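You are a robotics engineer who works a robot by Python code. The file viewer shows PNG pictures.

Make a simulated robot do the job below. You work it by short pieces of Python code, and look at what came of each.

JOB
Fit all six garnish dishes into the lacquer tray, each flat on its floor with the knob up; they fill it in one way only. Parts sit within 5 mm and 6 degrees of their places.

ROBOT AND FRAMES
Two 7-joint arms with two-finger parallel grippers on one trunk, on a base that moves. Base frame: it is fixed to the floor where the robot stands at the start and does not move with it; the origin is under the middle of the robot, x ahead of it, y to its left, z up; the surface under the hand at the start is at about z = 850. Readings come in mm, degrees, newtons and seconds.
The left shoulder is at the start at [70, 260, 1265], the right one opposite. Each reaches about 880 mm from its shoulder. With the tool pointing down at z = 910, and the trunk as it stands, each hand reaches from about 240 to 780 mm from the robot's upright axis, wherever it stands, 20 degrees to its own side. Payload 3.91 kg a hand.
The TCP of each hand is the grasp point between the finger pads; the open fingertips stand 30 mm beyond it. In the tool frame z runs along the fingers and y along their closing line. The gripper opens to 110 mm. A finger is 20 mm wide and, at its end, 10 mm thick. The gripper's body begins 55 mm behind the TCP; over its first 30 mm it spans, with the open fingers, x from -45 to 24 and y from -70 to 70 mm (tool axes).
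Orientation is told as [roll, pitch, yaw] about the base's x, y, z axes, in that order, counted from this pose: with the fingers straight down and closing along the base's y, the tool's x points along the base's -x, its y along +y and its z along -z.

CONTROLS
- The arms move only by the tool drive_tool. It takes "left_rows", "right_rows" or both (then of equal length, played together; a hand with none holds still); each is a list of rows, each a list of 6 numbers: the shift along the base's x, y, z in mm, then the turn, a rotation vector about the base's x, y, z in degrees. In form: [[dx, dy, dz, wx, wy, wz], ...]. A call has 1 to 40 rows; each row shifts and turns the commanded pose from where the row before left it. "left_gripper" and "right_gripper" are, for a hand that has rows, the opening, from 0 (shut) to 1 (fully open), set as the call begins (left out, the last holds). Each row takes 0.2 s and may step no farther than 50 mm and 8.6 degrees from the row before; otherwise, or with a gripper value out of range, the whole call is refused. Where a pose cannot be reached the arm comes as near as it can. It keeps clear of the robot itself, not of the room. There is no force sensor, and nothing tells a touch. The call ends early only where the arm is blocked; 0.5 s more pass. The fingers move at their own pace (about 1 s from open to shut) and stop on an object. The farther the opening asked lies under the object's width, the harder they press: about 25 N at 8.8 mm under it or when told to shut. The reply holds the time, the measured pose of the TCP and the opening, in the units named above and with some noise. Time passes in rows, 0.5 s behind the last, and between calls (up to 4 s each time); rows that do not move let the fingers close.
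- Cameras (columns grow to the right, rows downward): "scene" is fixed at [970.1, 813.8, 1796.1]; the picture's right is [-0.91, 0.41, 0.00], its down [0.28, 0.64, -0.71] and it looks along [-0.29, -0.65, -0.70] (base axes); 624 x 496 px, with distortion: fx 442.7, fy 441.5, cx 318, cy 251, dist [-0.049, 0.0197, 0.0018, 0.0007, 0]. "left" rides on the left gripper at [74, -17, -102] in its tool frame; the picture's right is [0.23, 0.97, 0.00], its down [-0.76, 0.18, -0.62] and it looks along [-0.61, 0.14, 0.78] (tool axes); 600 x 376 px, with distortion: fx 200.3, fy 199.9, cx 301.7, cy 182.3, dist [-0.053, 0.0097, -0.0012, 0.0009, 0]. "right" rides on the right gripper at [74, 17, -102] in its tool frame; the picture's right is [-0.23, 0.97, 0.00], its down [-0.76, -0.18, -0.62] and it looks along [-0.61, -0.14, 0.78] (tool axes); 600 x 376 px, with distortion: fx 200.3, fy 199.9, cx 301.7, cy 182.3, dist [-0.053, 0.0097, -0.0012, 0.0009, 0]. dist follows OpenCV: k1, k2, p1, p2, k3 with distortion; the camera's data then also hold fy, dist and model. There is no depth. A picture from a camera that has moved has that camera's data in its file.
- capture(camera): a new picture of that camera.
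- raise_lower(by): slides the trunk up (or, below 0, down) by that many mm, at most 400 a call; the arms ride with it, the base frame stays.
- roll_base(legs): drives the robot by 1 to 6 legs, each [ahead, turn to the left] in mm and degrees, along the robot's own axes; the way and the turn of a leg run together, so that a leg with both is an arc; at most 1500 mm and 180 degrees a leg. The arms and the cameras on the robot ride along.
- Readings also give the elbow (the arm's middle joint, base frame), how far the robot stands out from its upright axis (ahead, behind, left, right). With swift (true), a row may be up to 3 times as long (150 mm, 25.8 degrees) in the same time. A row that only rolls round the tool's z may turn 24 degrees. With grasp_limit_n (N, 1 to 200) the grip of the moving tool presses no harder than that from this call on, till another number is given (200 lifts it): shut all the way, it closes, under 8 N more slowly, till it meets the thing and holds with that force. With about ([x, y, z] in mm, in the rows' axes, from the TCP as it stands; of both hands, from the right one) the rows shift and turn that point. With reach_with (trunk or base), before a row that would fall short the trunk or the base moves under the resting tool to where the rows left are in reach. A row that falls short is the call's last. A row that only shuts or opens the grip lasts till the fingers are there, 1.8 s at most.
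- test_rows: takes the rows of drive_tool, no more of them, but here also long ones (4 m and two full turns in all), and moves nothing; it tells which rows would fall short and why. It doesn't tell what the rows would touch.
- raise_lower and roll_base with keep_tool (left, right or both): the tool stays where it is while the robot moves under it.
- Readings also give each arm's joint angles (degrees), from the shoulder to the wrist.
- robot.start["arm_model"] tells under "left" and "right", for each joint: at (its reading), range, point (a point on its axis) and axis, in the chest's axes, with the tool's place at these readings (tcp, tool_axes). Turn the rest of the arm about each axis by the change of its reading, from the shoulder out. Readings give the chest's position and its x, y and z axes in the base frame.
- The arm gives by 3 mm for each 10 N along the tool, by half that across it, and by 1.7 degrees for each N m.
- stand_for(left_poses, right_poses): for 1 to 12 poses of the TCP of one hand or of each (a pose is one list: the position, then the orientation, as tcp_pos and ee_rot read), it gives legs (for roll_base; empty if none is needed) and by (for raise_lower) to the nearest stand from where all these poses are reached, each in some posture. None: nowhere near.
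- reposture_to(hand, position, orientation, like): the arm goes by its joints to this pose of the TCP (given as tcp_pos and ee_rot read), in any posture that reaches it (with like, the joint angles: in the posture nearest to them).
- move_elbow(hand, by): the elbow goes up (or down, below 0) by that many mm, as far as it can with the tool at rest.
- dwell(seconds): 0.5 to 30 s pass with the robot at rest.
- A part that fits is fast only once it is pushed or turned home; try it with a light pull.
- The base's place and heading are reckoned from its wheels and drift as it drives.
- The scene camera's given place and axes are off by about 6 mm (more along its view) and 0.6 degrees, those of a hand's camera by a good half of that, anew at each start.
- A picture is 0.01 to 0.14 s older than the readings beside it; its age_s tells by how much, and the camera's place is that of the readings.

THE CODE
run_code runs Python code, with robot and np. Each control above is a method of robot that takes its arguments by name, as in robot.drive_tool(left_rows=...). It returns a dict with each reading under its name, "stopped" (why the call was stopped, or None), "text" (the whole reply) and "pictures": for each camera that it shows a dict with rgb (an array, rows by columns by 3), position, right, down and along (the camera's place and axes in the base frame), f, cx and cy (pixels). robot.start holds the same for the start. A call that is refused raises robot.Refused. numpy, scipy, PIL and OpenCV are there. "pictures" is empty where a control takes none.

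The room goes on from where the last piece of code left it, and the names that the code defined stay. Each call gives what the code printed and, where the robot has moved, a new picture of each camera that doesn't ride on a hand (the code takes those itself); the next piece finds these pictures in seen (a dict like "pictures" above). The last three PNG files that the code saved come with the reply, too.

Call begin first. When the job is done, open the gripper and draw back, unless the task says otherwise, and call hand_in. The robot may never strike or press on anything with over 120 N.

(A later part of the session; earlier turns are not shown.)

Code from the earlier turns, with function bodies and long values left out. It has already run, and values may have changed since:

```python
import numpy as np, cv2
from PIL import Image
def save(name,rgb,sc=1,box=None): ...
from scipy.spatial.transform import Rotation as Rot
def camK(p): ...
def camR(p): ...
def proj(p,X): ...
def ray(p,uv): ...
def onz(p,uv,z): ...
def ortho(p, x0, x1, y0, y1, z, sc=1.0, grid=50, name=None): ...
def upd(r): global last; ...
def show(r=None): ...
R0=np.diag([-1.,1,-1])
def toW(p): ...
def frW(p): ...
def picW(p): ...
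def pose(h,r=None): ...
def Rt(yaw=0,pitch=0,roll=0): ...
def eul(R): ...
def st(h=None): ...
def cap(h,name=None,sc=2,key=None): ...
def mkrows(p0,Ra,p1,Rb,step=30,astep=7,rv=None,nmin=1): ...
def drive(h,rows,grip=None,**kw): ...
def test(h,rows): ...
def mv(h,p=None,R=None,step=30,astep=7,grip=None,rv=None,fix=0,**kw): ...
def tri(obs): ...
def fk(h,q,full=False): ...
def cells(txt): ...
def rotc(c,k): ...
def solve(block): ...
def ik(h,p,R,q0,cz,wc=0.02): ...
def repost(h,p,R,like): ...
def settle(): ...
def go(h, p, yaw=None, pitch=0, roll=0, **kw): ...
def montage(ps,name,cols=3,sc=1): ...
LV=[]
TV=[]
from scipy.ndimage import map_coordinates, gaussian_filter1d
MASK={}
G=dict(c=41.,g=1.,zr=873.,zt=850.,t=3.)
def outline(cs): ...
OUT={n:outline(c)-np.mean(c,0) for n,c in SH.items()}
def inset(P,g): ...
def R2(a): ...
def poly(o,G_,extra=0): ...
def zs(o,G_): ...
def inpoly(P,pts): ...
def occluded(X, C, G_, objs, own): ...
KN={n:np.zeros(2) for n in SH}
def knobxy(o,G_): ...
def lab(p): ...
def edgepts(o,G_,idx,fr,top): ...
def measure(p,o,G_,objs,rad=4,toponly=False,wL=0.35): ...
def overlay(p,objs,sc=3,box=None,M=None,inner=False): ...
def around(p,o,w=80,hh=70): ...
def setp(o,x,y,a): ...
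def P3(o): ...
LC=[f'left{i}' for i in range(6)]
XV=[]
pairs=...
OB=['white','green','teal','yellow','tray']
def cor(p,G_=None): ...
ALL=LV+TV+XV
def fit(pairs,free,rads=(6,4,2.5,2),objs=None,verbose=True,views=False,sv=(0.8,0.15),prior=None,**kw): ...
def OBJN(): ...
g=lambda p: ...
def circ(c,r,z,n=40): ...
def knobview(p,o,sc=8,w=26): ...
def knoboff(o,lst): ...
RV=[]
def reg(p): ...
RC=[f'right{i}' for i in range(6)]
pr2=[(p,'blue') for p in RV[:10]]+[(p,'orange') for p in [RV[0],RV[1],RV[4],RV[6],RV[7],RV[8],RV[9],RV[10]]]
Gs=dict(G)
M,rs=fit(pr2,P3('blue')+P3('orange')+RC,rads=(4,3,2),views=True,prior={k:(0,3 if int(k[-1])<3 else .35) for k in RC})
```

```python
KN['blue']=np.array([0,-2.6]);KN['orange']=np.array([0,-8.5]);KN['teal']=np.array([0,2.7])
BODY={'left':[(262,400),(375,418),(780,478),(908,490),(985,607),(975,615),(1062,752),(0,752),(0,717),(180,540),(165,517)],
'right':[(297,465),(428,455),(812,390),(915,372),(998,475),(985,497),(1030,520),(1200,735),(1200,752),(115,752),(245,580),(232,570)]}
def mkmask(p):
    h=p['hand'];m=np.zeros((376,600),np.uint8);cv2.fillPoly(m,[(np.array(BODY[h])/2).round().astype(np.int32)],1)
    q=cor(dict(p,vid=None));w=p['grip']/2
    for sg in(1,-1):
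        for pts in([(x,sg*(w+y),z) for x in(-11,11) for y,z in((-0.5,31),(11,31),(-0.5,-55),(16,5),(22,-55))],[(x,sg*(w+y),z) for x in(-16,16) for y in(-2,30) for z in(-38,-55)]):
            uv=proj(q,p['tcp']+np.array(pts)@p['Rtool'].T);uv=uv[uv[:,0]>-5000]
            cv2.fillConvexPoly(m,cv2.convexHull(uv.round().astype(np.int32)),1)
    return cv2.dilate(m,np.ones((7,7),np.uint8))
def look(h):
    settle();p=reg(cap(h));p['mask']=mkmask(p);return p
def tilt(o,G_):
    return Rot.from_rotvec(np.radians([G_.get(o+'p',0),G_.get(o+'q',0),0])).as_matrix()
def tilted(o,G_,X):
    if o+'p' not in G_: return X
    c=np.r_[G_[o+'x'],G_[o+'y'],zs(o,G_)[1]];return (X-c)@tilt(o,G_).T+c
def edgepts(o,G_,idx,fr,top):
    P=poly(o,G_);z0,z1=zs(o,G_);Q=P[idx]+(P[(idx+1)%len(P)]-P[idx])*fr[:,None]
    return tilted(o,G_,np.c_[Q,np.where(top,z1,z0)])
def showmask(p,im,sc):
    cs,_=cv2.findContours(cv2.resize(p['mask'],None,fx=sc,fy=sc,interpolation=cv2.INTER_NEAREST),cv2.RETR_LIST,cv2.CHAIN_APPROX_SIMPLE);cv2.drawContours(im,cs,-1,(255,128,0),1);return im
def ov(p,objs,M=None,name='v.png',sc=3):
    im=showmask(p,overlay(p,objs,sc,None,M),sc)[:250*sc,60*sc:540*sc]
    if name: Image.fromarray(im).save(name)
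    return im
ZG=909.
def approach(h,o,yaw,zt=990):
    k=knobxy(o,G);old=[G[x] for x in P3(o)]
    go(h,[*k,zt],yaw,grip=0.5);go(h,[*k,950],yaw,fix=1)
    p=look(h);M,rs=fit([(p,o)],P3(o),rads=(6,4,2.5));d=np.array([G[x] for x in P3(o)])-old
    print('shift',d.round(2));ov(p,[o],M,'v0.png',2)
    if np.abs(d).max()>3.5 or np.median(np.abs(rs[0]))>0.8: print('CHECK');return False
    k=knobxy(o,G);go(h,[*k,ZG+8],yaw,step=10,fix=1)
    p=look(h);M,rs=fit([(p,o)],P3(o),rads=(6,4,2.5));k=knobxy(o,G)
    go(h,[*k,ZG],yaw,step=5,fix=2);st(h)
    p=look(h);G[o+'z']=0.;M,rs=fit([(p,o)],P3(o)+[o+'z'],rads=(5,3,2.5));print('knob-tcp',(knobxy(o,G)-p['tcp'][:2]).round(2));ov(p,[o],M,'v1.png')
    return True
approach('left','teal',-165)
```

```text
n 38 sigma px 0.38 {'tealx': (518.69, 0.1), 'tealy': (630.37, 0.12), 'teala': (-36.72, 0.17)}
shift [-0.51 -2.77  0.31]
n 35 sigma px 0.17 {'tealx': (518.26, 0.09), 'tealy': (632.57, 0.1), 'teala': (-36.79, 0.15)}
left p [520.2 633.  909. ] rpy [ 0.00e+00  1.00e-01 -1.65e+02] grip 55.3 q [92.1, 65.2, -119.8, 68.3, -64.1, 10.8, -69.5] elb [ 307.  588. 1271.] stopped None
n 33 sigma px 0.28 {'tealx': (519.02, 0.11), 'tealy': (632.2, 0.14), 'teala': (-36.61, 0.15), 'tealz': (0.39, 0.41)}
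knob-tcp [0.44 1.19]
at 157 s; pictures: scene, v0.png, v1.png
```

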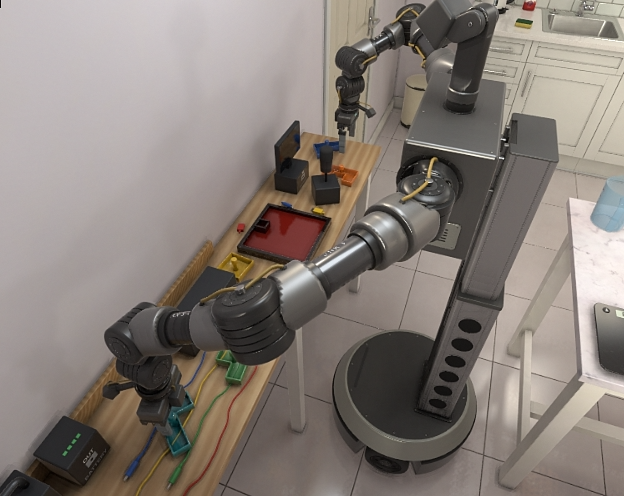

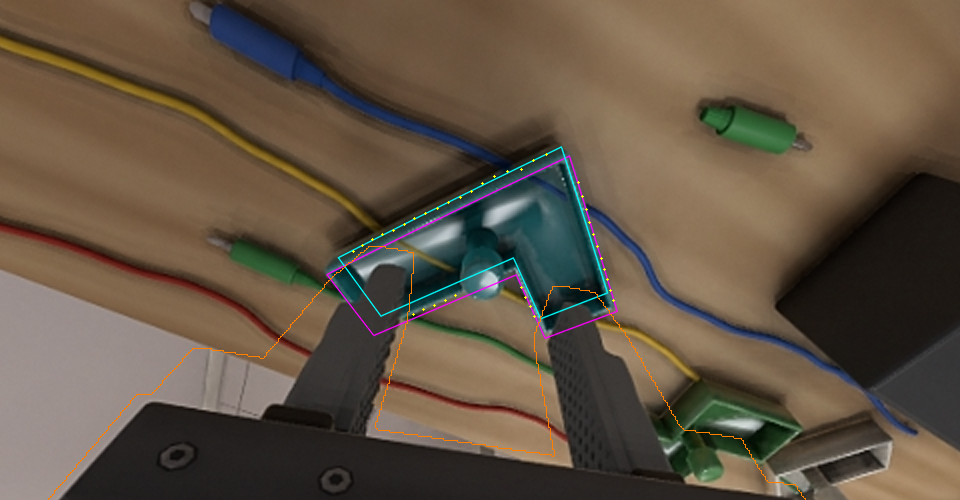

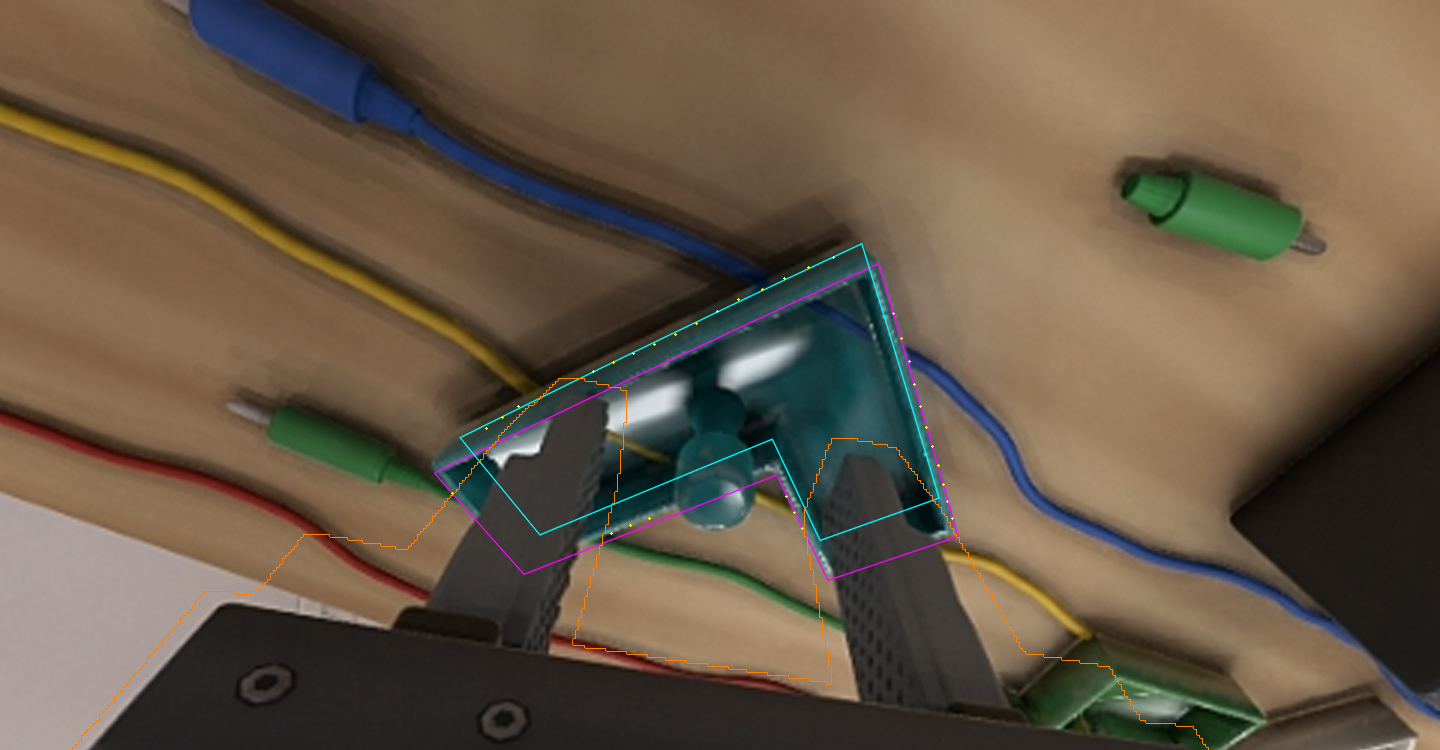

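```python
Z6=[0.]*6
def close(h):
    drive(h,[Z6],grip=0.0,grasp_limit_n=25);drive(h,[Z6]*3);st(h)
HELD={}
def rec(h,o,p):
    # pose of the held dish in the tool frame, as read
    q=cor(p);q0=cor(dict(p,vid=None))
    Rc=camR(q0).T@camR(q)   # view-corrected world -> as-read world
    c=np.r_[G[o+'x'],G[o+'y'],zs(o,G)[1]];c=q0['position']+Rc@(c-q['position'])
    Ro=Rc@tilt(o,G)@Rot.from_euler('z',G[o+'a'],degrees=True).as_matrix()
    HELD[h]=(o,p['Rtool'].T@(c-p['tcp']),p['Rtool'].T@Ro)
    print('in hand',HELD[h][1].round(2),Rot.from_matrix(R0@HELD[h][2]).as_euler('xyz',degrees=True).round(2))
def predict(h,P=None,R=None):
    if P is None: P,R=pose(h)
    o,t,Ro=HELD[h];c=P+R@t;Rw=R@Ro
    zax=Rw[:,2];rv=np.cross([0,0,1],zax);T=Rot.from_rotvec(rv).as_matrix()
    a=Rot.from_matrix(T.T@Rw).as_euler('zyx',degrees=True)[0]
    setp(o,c[0],c[1],a);G[o+'z']=c[2]-G['zr'];G[o+'p'],G[o+'q']=np.degrees(rv[:2])
def fitheld(h,p,rads=(5,3,2.5,2)):
    o=HELD[h][0];predict(h,p['tcp'],p['Rtool'])
    pri={o+'z':(G[o+'z'],0.7),o+'p':(G[o+'p'],0.7),o+'q':(G[o+'q'],0.7)}
    M,rs=fit([(p,o)],P3(o)+[o+'z',o+'p',o+'q'],rads=rads,prior=pri);rec(h,o,p);return M
def grasp(h,o):
    close(h);p=look(h);G[o+'z']=0.;M,rs=fit([(p,o)],P3(o),rads=(6,4,2.5));rec(h,o,p)
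    P,_=pose(h);go(h,P+[0,0,12],step=4);go(h,P+[0,0,45],step=12);st(h)
    p=look(h);M=fitheld(h,p);ov(p,[o],M,'v1.png');return p
p=grasp('left','teal')
```

```text
left p [520.3 633.2 909.5] rpy [-4.00e-01  1.00e-01 -1.65e+02] grip 16.9 q [92.3, 65.0, -119.8, 68.4, -64.4, 10.4, -69.3] elb [ 307.  586. 1268.] stopped None
n 37 sigma px 0.35 {'tealx': (519.37, 0.09), 'tealy': (630.63, 0.09), 'teala': (-36.4, 0.14)}
in hand [-1.64  2.46 35.2 ] [ -0.33  -0.25 128.6 ]
left p [521.4 632.2 954.1] rpy [   0.    0. -165.] grip 16.9 q [99.9, 67.1, -118.7, 71.3, -72.6, 9.9, -70.2] elb [ 294.  596. 1286.] stopped None
n 34 sigma px 0.41 {'tealx': (518.57, 0.14), 'tealy': (629.03, 0.2), 'teala': (-36.68, 0.24), 'tealz': (43.48, 0.35), 'tealp': (0.45, 0.41), 'tealq': (0.09, 0.6)}
in hand [-3.63  2.49 35.93] [  0.25   0.26 128.32]
at 162 s; pictures: scene, v1.png
```

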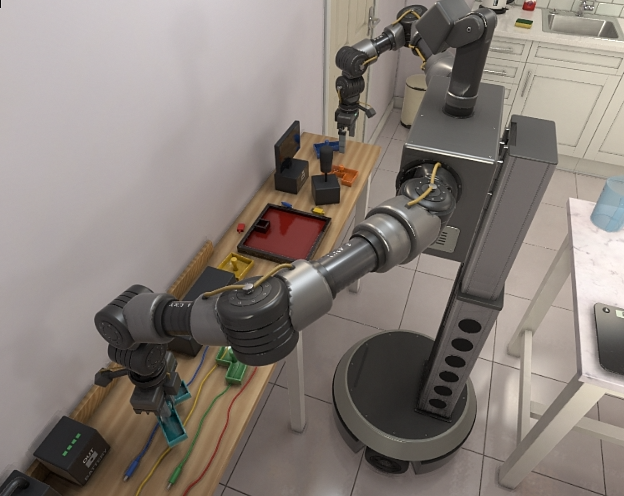

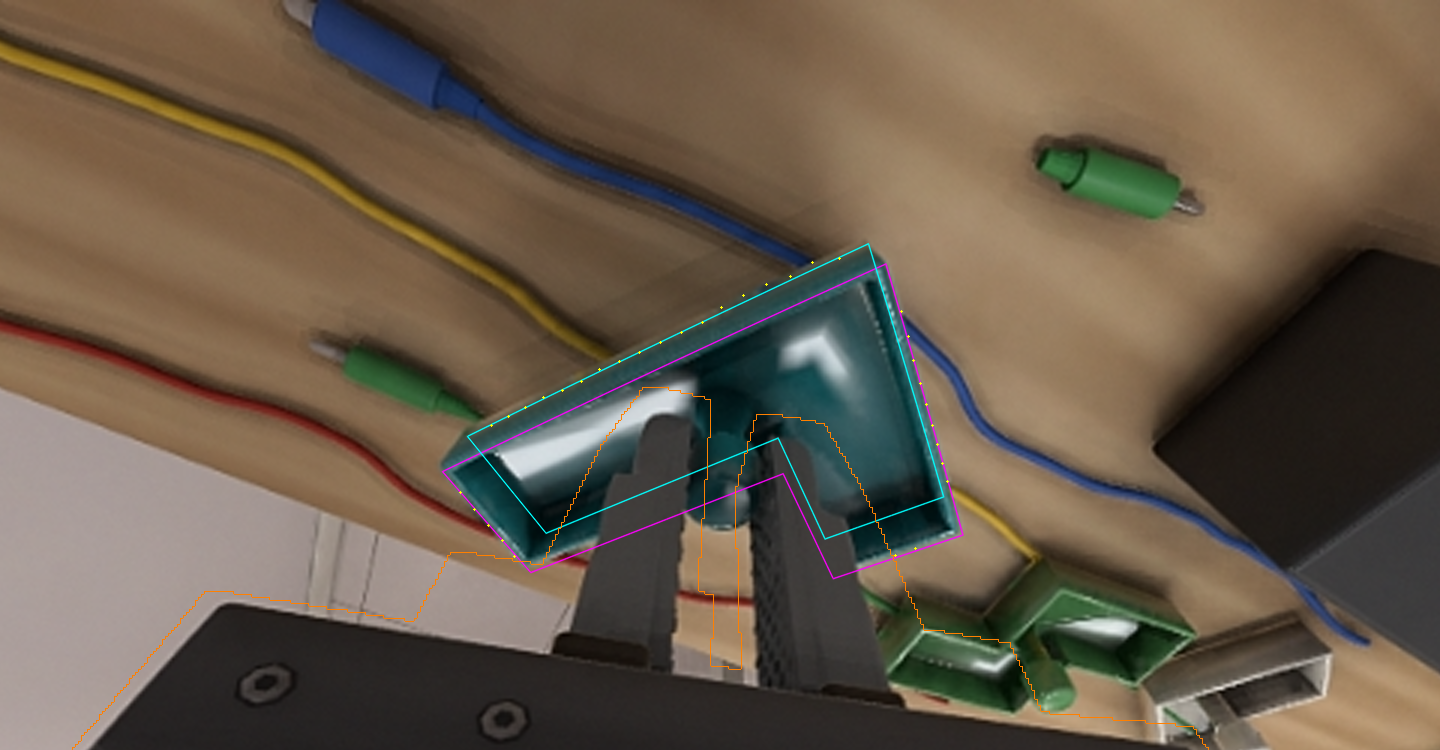

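```python
def zoom(p,box,sc=7,gam=0.6,objs=()):
    q=dict(p,rgb=(255*(p['rgb']/255.)**gam).astype(np.uint8));return overlay(q,objs,sc,box)
montage([zoom(p,(195,70,395,200)),zoom(ALL[-2],(195,70,395,200))],'m.png',1)
def orthoheld(p,o,sc=6,r=75,gam=.6):
    q=dict(cor(p),rgb=(255*(p['rgb']/255.)**gam).astype(np.uint8));x,y=G[o+'x'],G[o+'y'];z=zs(o,G)[1]
    im=ortho(q,x-r,x+r,y-r,y+r,z,sc,0).copy();P=poly(o,G)
    for a,b in zip(P,np.roll(P,-1,0)):
        for t in np.arange(0,1,4/np.linalg.norm(b-a)):
            c=a+(b-a)*t;cv2.circle(im,(int(round((y+r-c[1])*sc)),int(round((x+r-c[0])*sc))),1,(255,0,255),-1)
    return im
save('m2.png',orthoheld(p,'teal',7))
```

```text
at 162 s; pictures: m.png, m2.png
```

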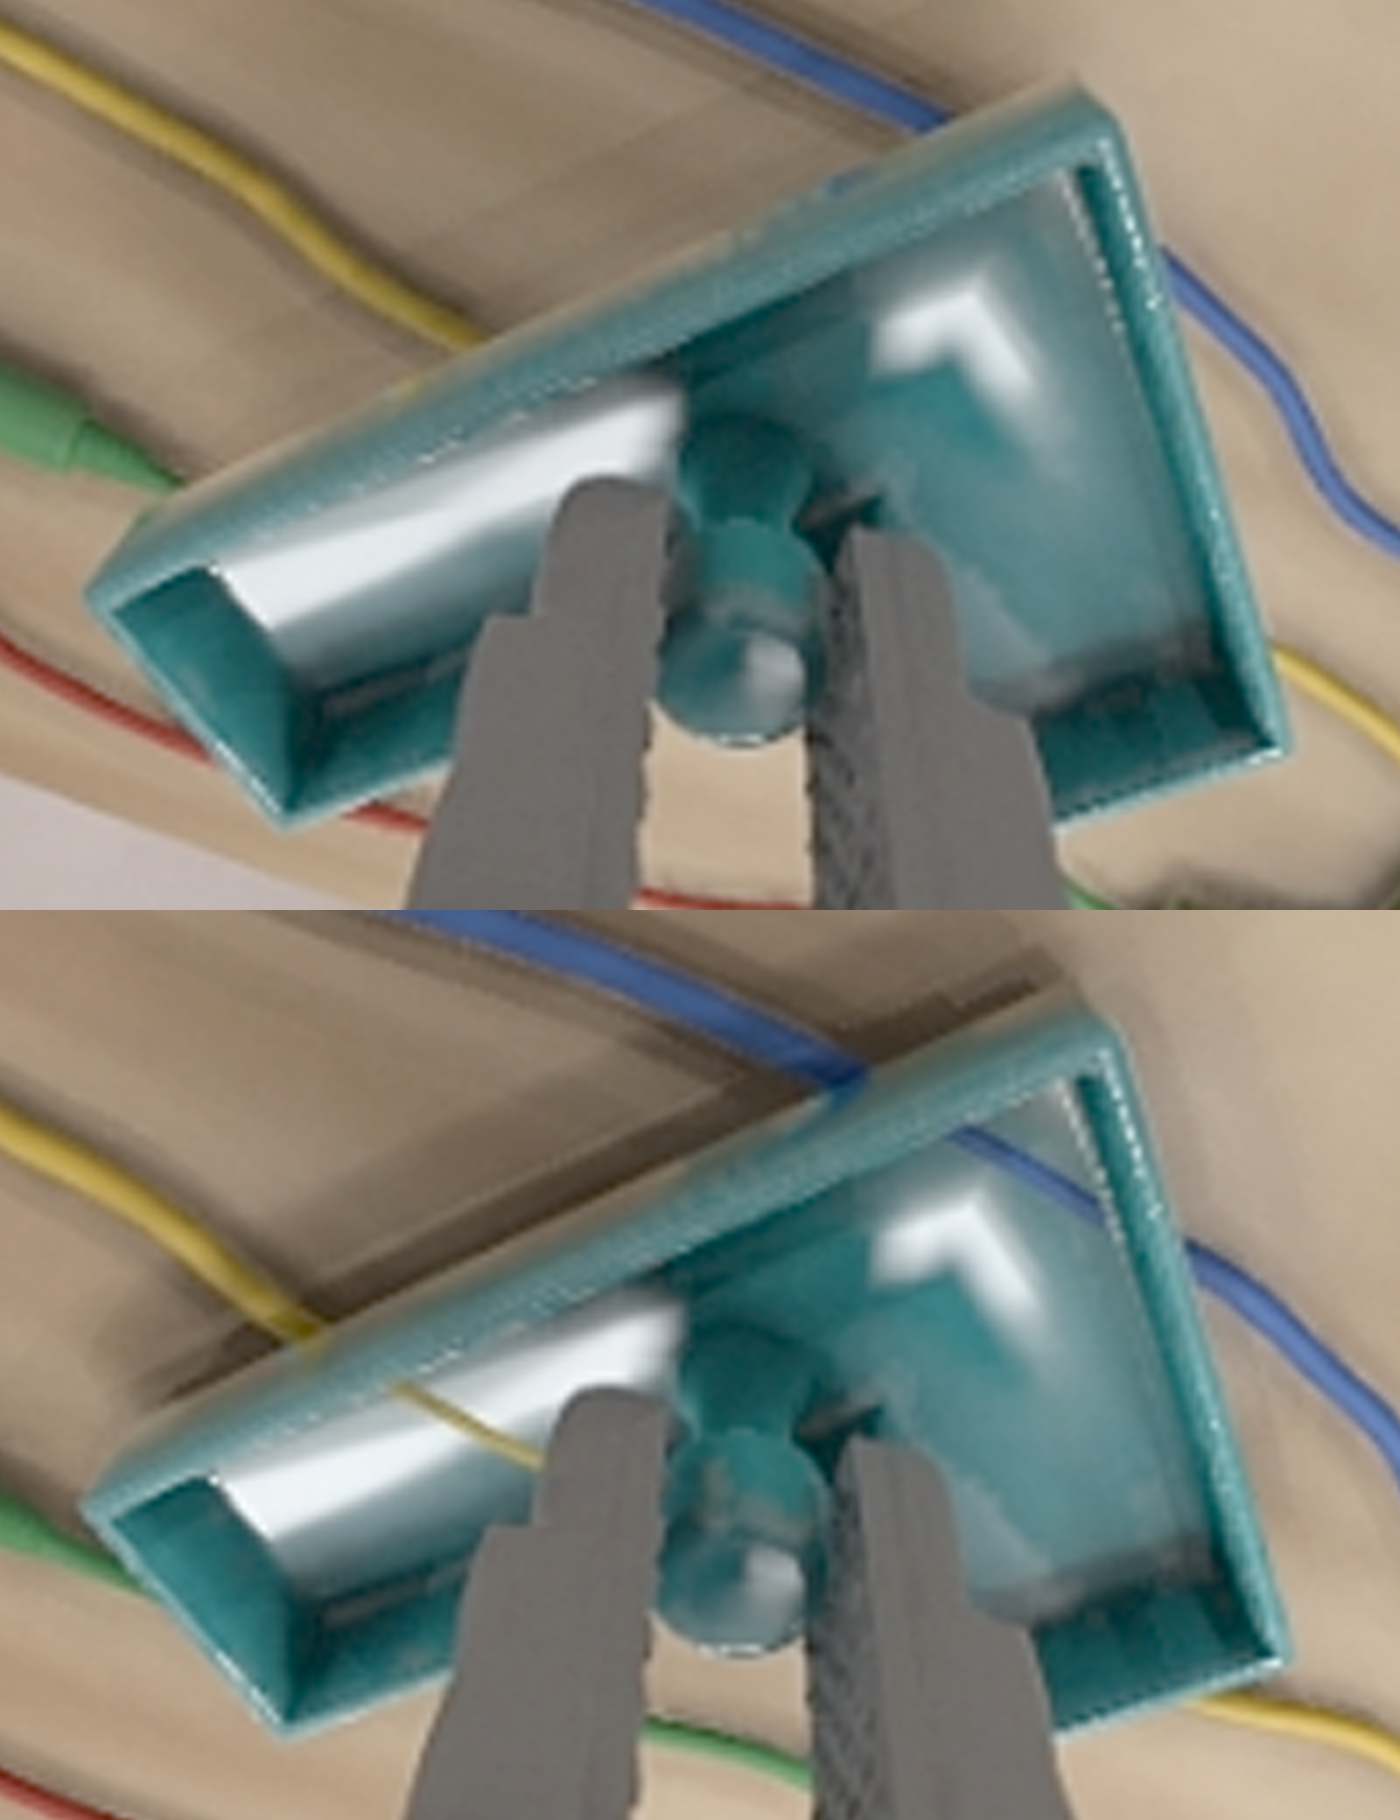

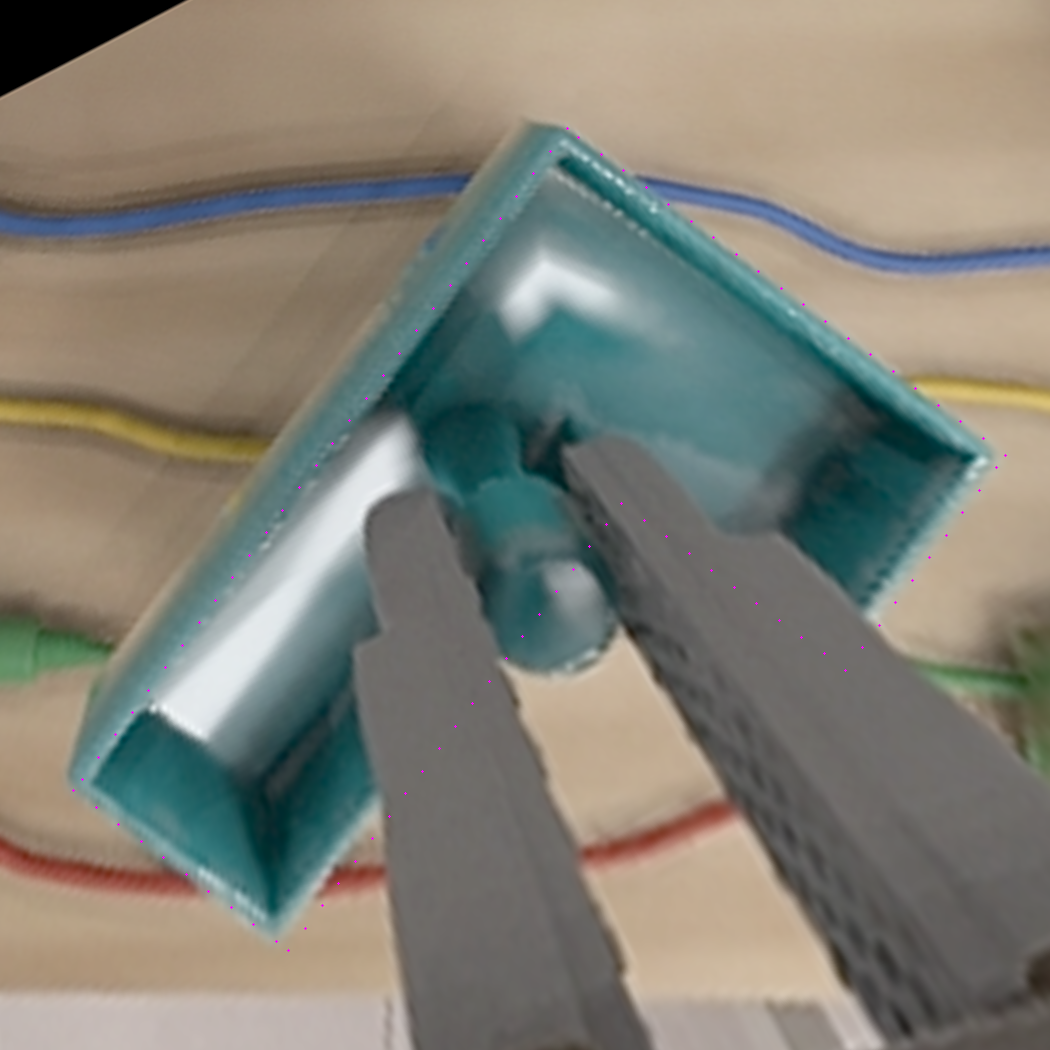

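```python
G.update(t=2.5,tt=10.)
def edgepts(o,G_,idx,fr,top):
    # top: 0 outer rim, 1 inner rim
    P=poly(o,G_);Pi=poly(o,G_,G_['tt'] if o.startswith('tray') else G_['t']);z0,z1=zs(o,G_);n=len(P)
    Q=P[idx]+(P[(idx+1)%n]-P[idx])*fr[:,None];Qi=Pi[idx]+(Pi[(idx+1)%n]-Pi[idx])*fr[:,None]
    return tilted(o,G_,np.c_[np.where(top[:,None]==1,Qi,Q),np.full(len(idx),z1)])
def occluded(X,C,G_,objs,own):
    occ=np.zeros(len(X),bool)
    def at(z): return (X+(C-X)*((z-X[:,2])/(C[2]-X[:,2]))[:,None])[:,:2]
    for o in objs:
        P=poly(o,G_);z0,z1=zs(o,G_)
        if np.min(np.linalg.norm(X[:,:2]-P.mean(0),axis=1))>260: continue
        if o.startswith('tray'):
            cup=(np.array([[60,-20],[102,-20],[102,20],[60,20.]]))@R2(G_[o+'a']).T+[G_[o+'x'],G_[o+'y']]
            if X[:,2].mean()<z1+8:
                for z in(z1+2,z1+9): occ|=inpoly(cup,at(max(z,X[:,2].mean())))>-2
            continue
        if o!=own and z1>X[:,2].mean()+1.5:
            for z in np.linspace(max(z0-3,X[:,2].mean()),z1,4): occ|=inpoly(P,at(z))>(-3 if z1>X[:,2].mean()+10 else -1)
        k=knobxy(o,G_)
        for z in np.arange(z1,z1+23,3.6):
            if z>X[:,2].mean()-1: occ|=np.linalg.norm(at(z)-k,axis=1)<12
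    return occ
def measure(p,o,G_,objs,rad=4,wL=0.6,types=(0,1),both=False):
    q=cor(p,G_);P=poly(o,G_);C=q['position'];idx=[];fr=[];top=[];tr=o.startswith('tray')
    for i in range(len(P)):
        a,b=P[i],P[(i+1)%len(P)];L=np.linalg.norm(b-a);nrm=np.array([(b-a)[1],-(b-a)[0]])/L
        facing=(C[:2]-a)@nrm
        ty=[t for t in types if both or (t==0 and facing<3) or (t==1 and facing>-(12 if tr else 5))]
        for t in ty:
            for s_ in np.arange(6,L-5,4 if L<150 else 6): idx.append(i);fr.append(s_/L);top.append(t)
    if not idx: return None
    idx=np.array(idx);fr=np.array(fr);top=np.array(top)
    X=edgepts(o,G_,idx,fr,top);X2=edgepts(o,G_,idx,fr+1e-3,top)
    uv=proj(q,X);T=proj(q,X2)-uv;T/=np.linalg.norm(T,axis=1)[:,None]+1e-12;N=np.c_[-T[:,1],T[:,0]]
    H,Wd=p['rgb'].shape[:2]
    ok=(uv[:,0]>6)&(uv[:,0]<Wd-7)&(uv[:,1]>5)&(uv[:,1]<H-7)
    if ok.sum()<3: return None
    mk=p.get('mask',MASK.get(p.get('hand')))
    if mk is not None: ok[ok]&=mk[uv[ok,1].round().astype(int),uv[ok,0].round().astype(int)]==0
    if ok.sum()<3: return None
    ok[ok]&=~occluded(X[ok],C,G_,objs,o)
    if ok.sum()<3: return None
    idx,fr,top,uv,T,N=[v[ok] for v in(idx,fr,top,uv,T,N)]
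    ss=np.arange(-rad-1,rad+1.01,0.25);tt=np.arange(-2,2.1,1)
    S=uv[:,None,None,:]+ss[None,:,None,None]*N[:,None,None,:]+tt[None,None,:,None]*T[:,None,None,:]
    L_=lab(p);pr_=np.stack([map_coordinates(L_[...,k],[S[...,1],S[...,0]],order=1,mode='nearest').mean(2) for k in range(3)],-1)
    pr_[...,0]*=np.where(top==1,1.0,1.0 if tr else wL*0.6)[:,None]
    gr=np.linalg.norm(gaussian_filter1d(pr_,2.0,axis=1,order=1,mode='nearest'),axis=2)*4
    w=gr*np.exp(-0.5*(ss/(rad*0.8))**2);j=w[:,4:-4].argmax(1)+4
    ar=np.arange(len(j))
    for _ in range(4):
        j=np.clip(j+(gr[ar,j+1]>gr[ar,j]).astype(int)-(gr[ar,j-1]>gr[ar,j]).astype(int),1,len(ss)-2)
    a,b,c=gr[ar,j-1],gr[ar,j],gr[ar,j+1];off=ss[j]+0.25*np.clip(0.5*(a-c)/(a-2*b+c-1e-9),-1,1)
    good=(b>2.5)&(np.abs(off)<rad)
    if good.sum()<3: return None
    return dict(p=p,o=o,idx=idx[good],fr=fr[good],top=top[good],uv=(uv+off[:,None]*N)[good],N=N[good])
def mkmask(p):
    h=p['hand'];m=np.zeros((376,600),np.uint8);cv2.fillPoly(m,[(np.array(BODY[h])/2).round().astype(np.int32)],1)
    q=cor(dict(p,vid=None));w=p['grip']/2
    for sg in(1,-1):
        for pts in([(x,sg*(w+y),z) for x in(-10,10) for y,z in((0,30),(9,30),(0,-55),(10,-55))],[(x,sg*(w+y),z) for x in(-10,10) for y,z in((0,10),(15,8),(0,-55),(17,-55))],[(x,sg*(w+y),z) for x in(-14,14) for y in(0,20) for z in(-46,-55)]):
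            uv=proj(q,p['tcp']+np.array(pts)@p['Rtool'].T);uv=uv[uv[:,0]>-5000]
            cv2.fillConvexPoly(m,cv2.convexHull(uv.round().astype(np.int32)),1)
    return cv2.dilate(m,np.ones((5,5),np.uint8))
def overlay(p,objs,sc=3,box=None,M=None,inner=False):
    q=cor(p);im=cv2.resize(p['rgb'],None,fx=sc,fy=sc,interpolation=cv2.INTER_CUBIC)
    def pl_(X,col):
        X=np.concatenate([np.linspace(a,b,8) for a,b in zip(X,np.roll(X,-1,0))]);uv=proj(q,X)
        if uv.min()<-5000: return
        cv2.polylines(im,[(((uv+.5)*sc-.5)*16).round().astype(np.int32)],True,col,1,cv2.LINE_AA,4)
    for o in objs:
        P=poly(o,G);z0,z1=zs(o,G);pl_(tilted(o,G,np.c_[P,np.full(len(P),z1)]),(255,0,255))
        if o=='tray': P=poly(o,G,G['tt']);pl_(np.c_[P,np.full(len(P),z1)],(0,255,255))
    for m in M or []:
        if m['p'] is p:
            for u in m['uv']: cv2.circle(im,tuple(((u+.5)*sc-.5).round().astype(int)),1,(255,255,0),-1)
    if box is not None: im=im[box[1]*sc:box[3]*sc,box[0]*sc:box[2]*sc]
    return im
pheld=p
for k in('tealz','tealp','tealq'): G.pop(k)
setp('teal',519.2,633.1,-37.0)
allp=pairs+pr2;OB6=OB+['blue','orange']
cp={k:(0,3 if int(k[-1])<3 else .35) for k in LC+RC}
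M,rs=fit(allp,['t','tt'],rads=(2,1.5))
M,rs=fit(allp,sum([P3(o) for o in OB6],[])+LC+RC+['c','g','zr','tho','tzr','t','tt'],rads=(2,1.5,1.5),views=True,prior=cp)
for o in OB6:
    print(o,[(round(float(np.median(np.concatenate([(r_*np.sign(1))[m['top']==t] for m,r_ in zip(M,rs) if m['o']==o]))),2),round(float(np.median(np.abs(np.concatenate([r_[m['top']==t] for m,r_ in zip(M,rs) if m['o']==o])))),2)) for t in(0,1)])
montage([overlay(p,[o],3,around(p,o),M) for p,o in pairs[4:6]+pairs[18:20]+pairs[23:25]+pairs[30:32]+pr2[2:4]+pr2[16:18]],'m.png',4)
```

```text
n 4321 sigma px 0.21 {'t': (2.5, 0.02), 'tt': (10.52, 0.07)}
n 4363 sigma px 0.13 {'whitex': (484.79, 0.22), 'whitey': (321.26, 0.21), 'whitea': (57.23, 0.07), 'greenx': (472.01, 0.27), 'greeny': (447.46, 0.27), 'greena': (6.61, 0.07), 'tealx': (519.59, 0.42), 'tealy': (633.13, 0.42), 'teala': (-37.09, 0.09), 'yellowx': (607.31, 0.28), 'yellowy': (175.16, 0.27), 'yellowa': (-7.38, 0.1), 'trayx': (523.61, 0.31), 'trayy': (-5.15, 0.31), 'traya': (-0.47, 0.07), 'bluex': (568.28, 0.33), 'bluey': (-528.9, 0.37), 'bluea': (31.89, 0.22), 'orangex': (464.6, 0.63), 'orangey': (-374.0, 0.42), 'orangea': (-4.0, 0.22), 'left0': (1.11, 0.23), 'left1': (-0.95, 0.58), 'left2': (4.1, 0.71), 'left3': (-0.06, 0.05), 'left4': (-0.03, 0.05), 'left5': (0.01, 0.06), 'right0': (1.88, 0.44), 'right1': (1.85, 0.68), 'right2': (0.63, 0.75), 'right3': (0.29, 0.09), 'right4': (-0.15, 0.14), 'right5': (-0.35, 0.18), 'c': (39.87, 0.04), 'g': (0.64, 0.02), 'zr': (874.28, 0.89), 'tho': (111.96, 0.18), 'tzr': (875.76, 0.92), 't': (2.95, 0.03), 'tt': (11.22, 0.12)}
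white [(0.01, 0.07), (-0.01, 0.07)]
green [(0.01, 0.07), (-0.01, 0.09)]
teal [(-0.04, 0.08), (-0.01, 0.14)]
yellow [(-0.0, 0.08), (-0.04, 0.09)]
tray [(-0.0, 0.08), (-0.01, 0.09)]
blue [(-0.03, 0.09), (0.04, 0.14)]
orange [(0.15, 0.24), (0.05, 0.12)]
at 162 s; pictures: m.png
```

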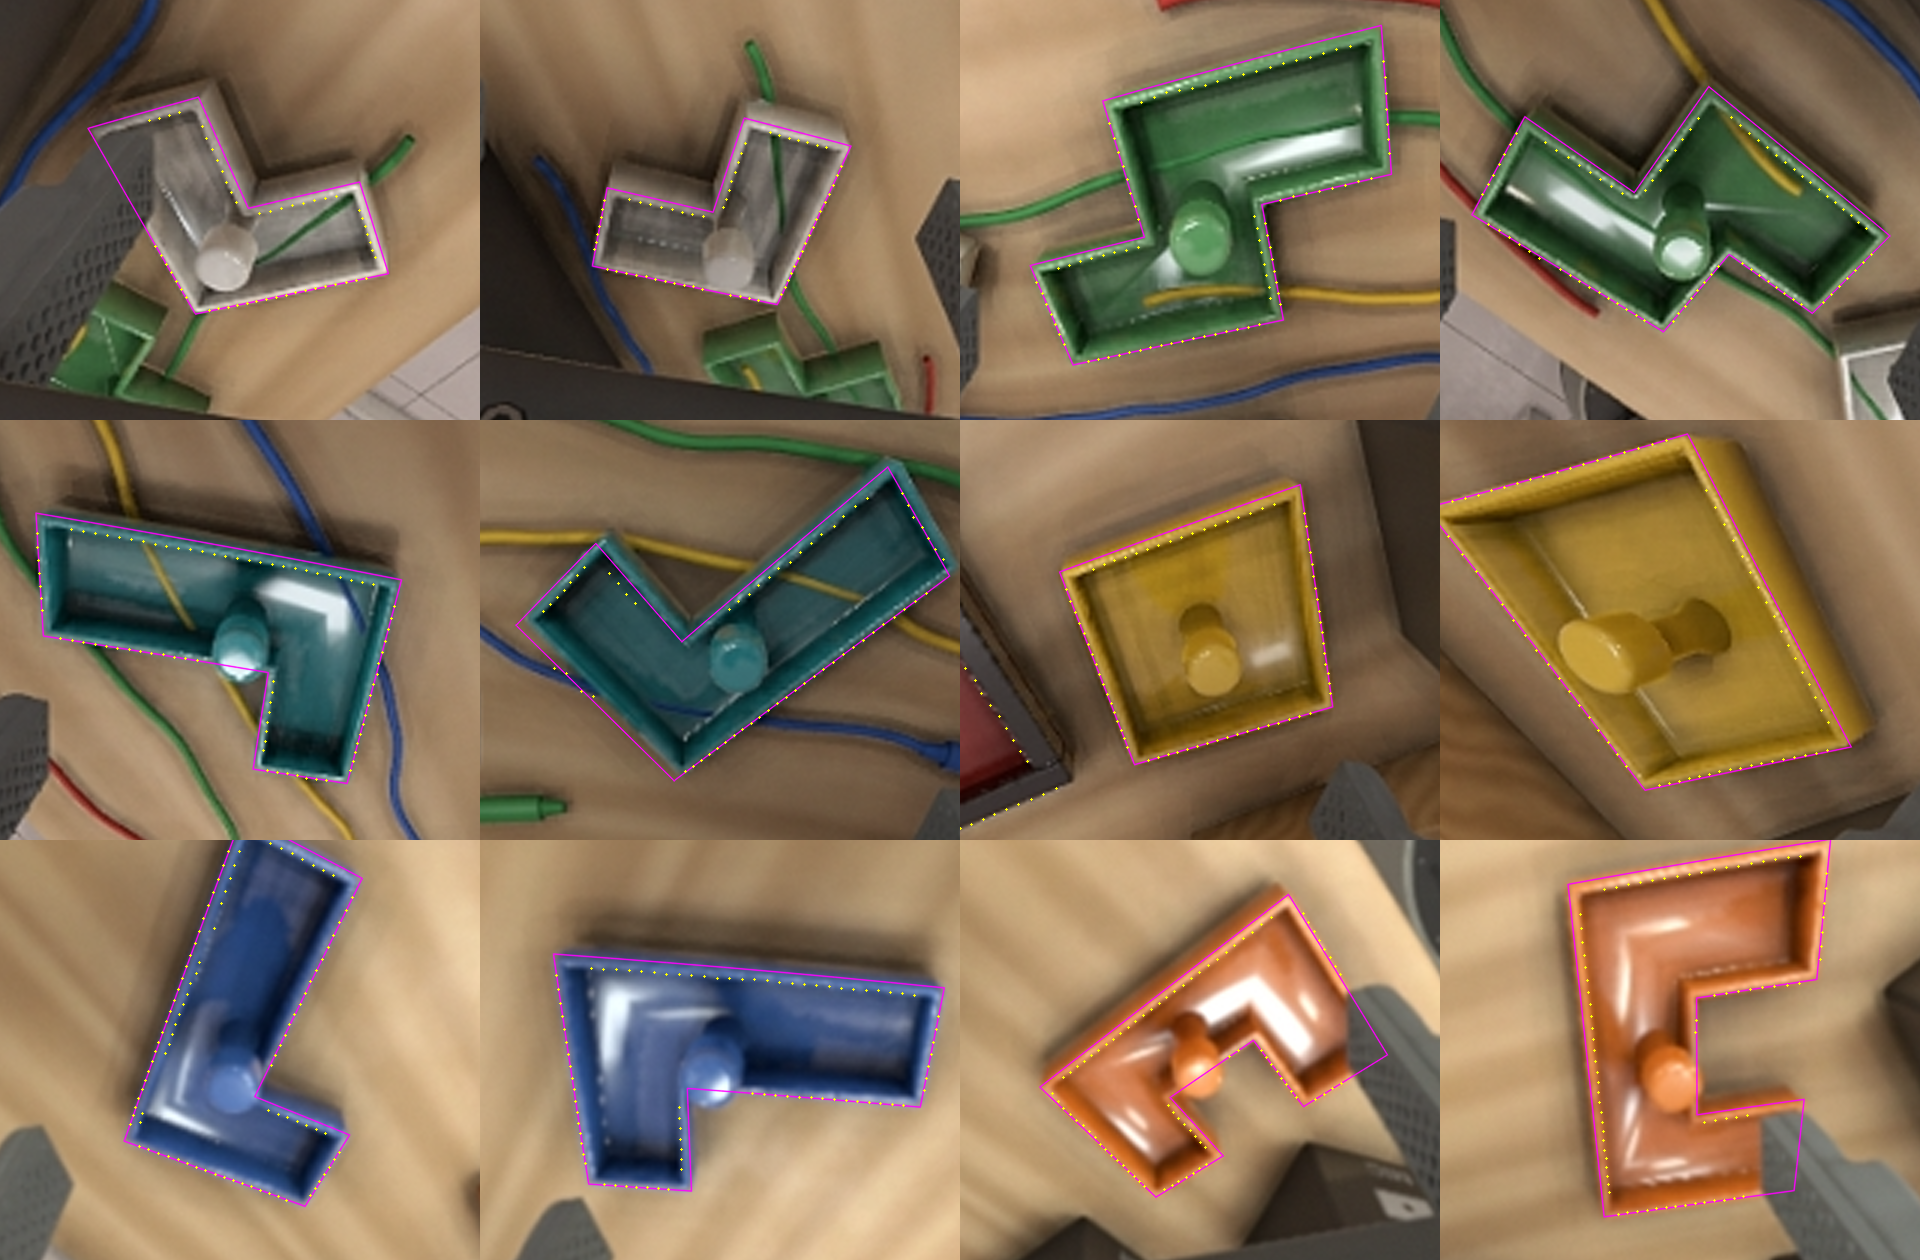

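```python
import inspect
def profiles(p,o,objs,rad):
    m=measure(p,o,G,objs,rad)
    if not m: return None
    q=cor(p);uv=proj(q,edgepts(o,G,m['idx'],m['fr'],m['top']));N=m['N'];T=np.c_[N[:,1],-N[:,0]]
    ss=np.arange(-rad-1,rad+1.01,0.25);tt=np.arange(-2,2.1,1)
    S=uv[:,None,None,:]+ss[None,:,None,None]*N[:,None,None,:]+tt[None,None,:,None]*T[:,None,None,:]
    L_=lab(p);pr_=np.stack([map_coordinates(L_[...,k],[S[...,1],S[...,0]],order=1,mode='nearest').mean(2) for k in range(3)],-1)
    pr_[...,0]*=np.where(m['top']==1,1.0,1.0 if o=='tray' else 0.36)[:,None]
    gr=np.linalg.norm(gaussian_filter1d(pr_,2.0,axis=1,order=1,mode='nearest'),axis=2)
    m['gr']=gr/(gr.max(1,keepdims=True)+0.3);m['ss']=ss;m['uv0']=uv;return m
def coarse(pp,keys,rng_,objs,rad=7):
    Ms=[m for m in(profiles(p,o,objs,rad) for p,o in pp) if m]
    grid=np.stack(np.meshgrid(*[np.linspace(-r_,r_,n) for r_,n in rng_],indexing='ij'),-1).reshape(-1,len(keys));sc=np.zeros(len(grid))
    for m in Ms:
        J=[]
        for k in keys:
            G_=dict(G);G_[k]=G_.get(k,0)+0.01;J.append(((proj(cor(m['p'],G_),edgepts(m['o'],G_,m['idx'],m['fr'],m['top']))-m['uv0'])*m['N']).sum(1)/0.01)
        off=grid@np.array(J);j=np.clip(np.round((off-m['ss'][0])/0.25).astype(int),0,len(m['ss'])-1)
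        sc+=m['gr'][np.arange(off.shape[1])[None,:],j].sum(1)
    b=grid[sc.argmax()]
    for k,d in zip(keys,b): G[k]=G.get(k,0)+float(d)
    return b.round(2),round(sc.max()/sum(len(m['N']) for m in Ms),2)
def fitdish(p,o,objs=None,extra=(),prior=None,R=4):
    objs=objs or [o]
    c=coarse([(p,o)],P3(o),[(R,int(R*6)+1),(R,int(R*6)+1),(2,9)],objs)
    M,rs=fit([(p,o)],P3(o)+list(extra),rads=(2,1.5,1.5),objs=objs,prior=prior,verbose=False)
    r_=np.concatenate(rs);print(' fit',o,'coarse',c,'n',len(r_),'sig %.2f'%(1.48*np.median(np.abs(r_))),[round(G[k],2) for k in P3(o)+list(extra)]);return M,rs
def fitheld(h,p,objs=None):
    o=HELD[h][0];predict(h,p['tcp'],p['Rtool'])
    # carry the prediction into the view-corrected world
    q=cor(p);q0=cor(dict(p,vid=None));Rc=camR(q).T@camR(q0)
    predict(h,q['position']+Rc@(p['tcp']-q0['position']),Rc@p['Rtool'])
    pri={o+'z':(G[o+'z'],0.3),o+'p':(G[o+'p'],0.4),o+'q':(G[o+'q'],0.4)}
    M,rs=fitdish(p,o,objs,[o+'z',o+'p',o+'q'],pri,R=3);rec(h,o,p);return M
p=ALL[-2];p['mask']=mkmask(p);setp('teal',519.4,630.6,-36.4);G['tealz']=0.
fitdish(p,'teal',extra=['tealz']);G['tealz']=0.;fitdish(p,'teal');rec('left','teal',p)
p=pheld;p['mask']=mkmask(p);M=fitheld('left',p);ov(p,['teal'],M,'v1.png');save('m2.png',orthoheld(p,'teal',6))
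# floor height: brightness across the far wall and the cup's near face
def tf(x,y): return R2(G['traya'])@np.array([x,y])+[G['trayx'],G['trayy']]
for pv in (TV[7],TV[5],TV[4]):
    q=cor(pv)
    for nm,xx,ys in(('wall',100.8,np.linspace(-80,-45,20)),('cup',60.7,np.linspace(-10,10,20))):
        zz=np.arange(850,892,1.);X=np.array([[[*tf(xx,y),z] for y in ys] for z in zz]);uv=proj(q,X)
        v=map_coordinates(pv['rgb'][...,0].astype(float),[uv[...,1],uv[...,0]],order=1).mean(1);print(nm,dict(zip(zz.astype(int).tolist(),v.astype(int).tolist())))
```

```text
fit teal coarse (array([ 0.67,  1.33, -0.5 ]), np.float64(0.73)) n 59 sig 0.22 [520.05, 631.83, -37.0, -0.36]
 fit teal coarse (array([0., 0., 0.]), np.float64(0.73)) n 58 sig 0.30 [520.14, 631.92, -37.05]
in hand [-0.57  1.42 35.21] [ -0.32  -0.25 127.95]
 fit teal coarse (array([-2.  , -0.33,  0.  ]), np.float64(0.76)) n 58 sig 0.21 [519.14, 630.41, -37.01, 43.93, -0.32, -0.25]
in hand [-2.72  1.31 35.49] [ -0.16  -0.47 127.99]
wall {850: 84, 851: 80, 852: 76, 853: 74, 854: 73, 855: 72, 856: 70, 857: 68, 858: 65, 859: 63, 860: 60, 861: 58, 862: 55, 863: 50, 864: 41, 865: 31, 866: 26, 867: 25, 868: 25, 869: 25, 870: 26, 871: 26, 872: 26, 873: 25, 874: 28, 875: 35, 876: 47, 877: 55, 878: 54, 879: 52, 880: 51, 881: 51, 882: 51, 883: 51, 884: 50, 885: 51, 886: 50, 887: 50, 888: 72, 889: 124, 890: 156, 891: 159}
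cup {850: 58, 851: 57, 852: 55, 853: 54, 854: 52, 855: 50, 856: 49, 857: 47, 858: 45, 859: 43, 860: 41, 861: 39, 862: 37, 863: 34, 864: 29, 865: 24, 866: 22, 867: 21, 868: 21, 869: 21, 870: 22, 871: 23, 872: 23, 873: 24, 874: 24, 875: 25, 876: 25, 877: 26, 878: 26, 879: 27, 880: 27, 881: 27, 882: 27, 883: 26, 884: 26, 885: 31, 886: 39, 887: 48, 888: 56, 889: 57, 890: 57, 891: 57}
wall {850: 71, 851: 68, 852: 64, 853: 60, 854: 57, 855: 55, 856: 53, 857: 52, 858: 51, 859: 50, 860: 48, 861: 47, 862: 45, 863: 42, 864: 37, 865: 31, 866: 26, 867: 23, 868: 21, 869: 21, 870: 21, 871: 20, 872: 20, 873: 20, 874: 23, 875: 29, 876: 41, 877: 52, 878: 55, 879: 53, 880: 51, 881: 50, 882: 50, 883: 50, 884: 50, 885: 49, 886: 49, 887: 49, 888: 48, 889: 48, 890: 52, 891: 66}
cup {850: 64, 851: 63, 852: 62, 853: 60, 854: 59, 855: 58, 856: 56, 857: 55, 858: 54, 859: 53, 860: 52, 861: 50, 862: 48, 863: 45, 864: 41, 865: 36, 866: 32, 867: 30, 868: 29, 869: 28, 870: 28, 871: 29, 872: 29, 873: 30, 874: 30, 875: 31, 876: 32, 877: 32, 878: 33, 879: 33, 880: 33, 881: 33, 882: 32, 883: 31, 884: 30, 885: 31, 886: 38, 887: 49, 888: 60, 889: 65, 890: 61, 891: 56}
wall {850: 86, 851: 82, 852: 79, 853: 75, 854: 73, 855: 71, 856: 70, 857: 68, 858: 67, 859: 65, 860: 63, 861: 61, 862: 57, 863: 52, 864: 44, 865: 37, 866: 31, 867: 27, 868: 24, 869: 23, 870: 22, 871: 21, 872: 21, 873: 23, 874: 28, 875: 38, 876: 51, 877: 61, 878: 64, 879: 61, 880: 58, 881: 56, 882: 55, 883: 55, 884: 54, 885: 54, 886: 55, 887: 62, 888: 79, 889: 105, 890: 129, 891: 144}
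cup {850: 64, 851: 63, 852: 62, 853: 60, 854: 59, 855: 57, 856: 56, 857: 54, 858: 52, 859: 50, 860: 48, 861: 46, 862: 43, 863: 38, 864: 33, 865: 28, 866: 23, 867: 21, 868: 20, 869: 20, 870: 20, 871: 20, 872: 20, 873: 21, 874: 21, 875: 22, 876: 22, 877: 22, 878: 23, 879: 23, 880: 23, 881: 22, 882: 21, 883: 20, 884: 21, 885: 29, 886: 43, 887: 57, 888: 64, 889: 63, 890: 59, 891: 57}
at 162 s; pictures: v1.png, m2.png
```

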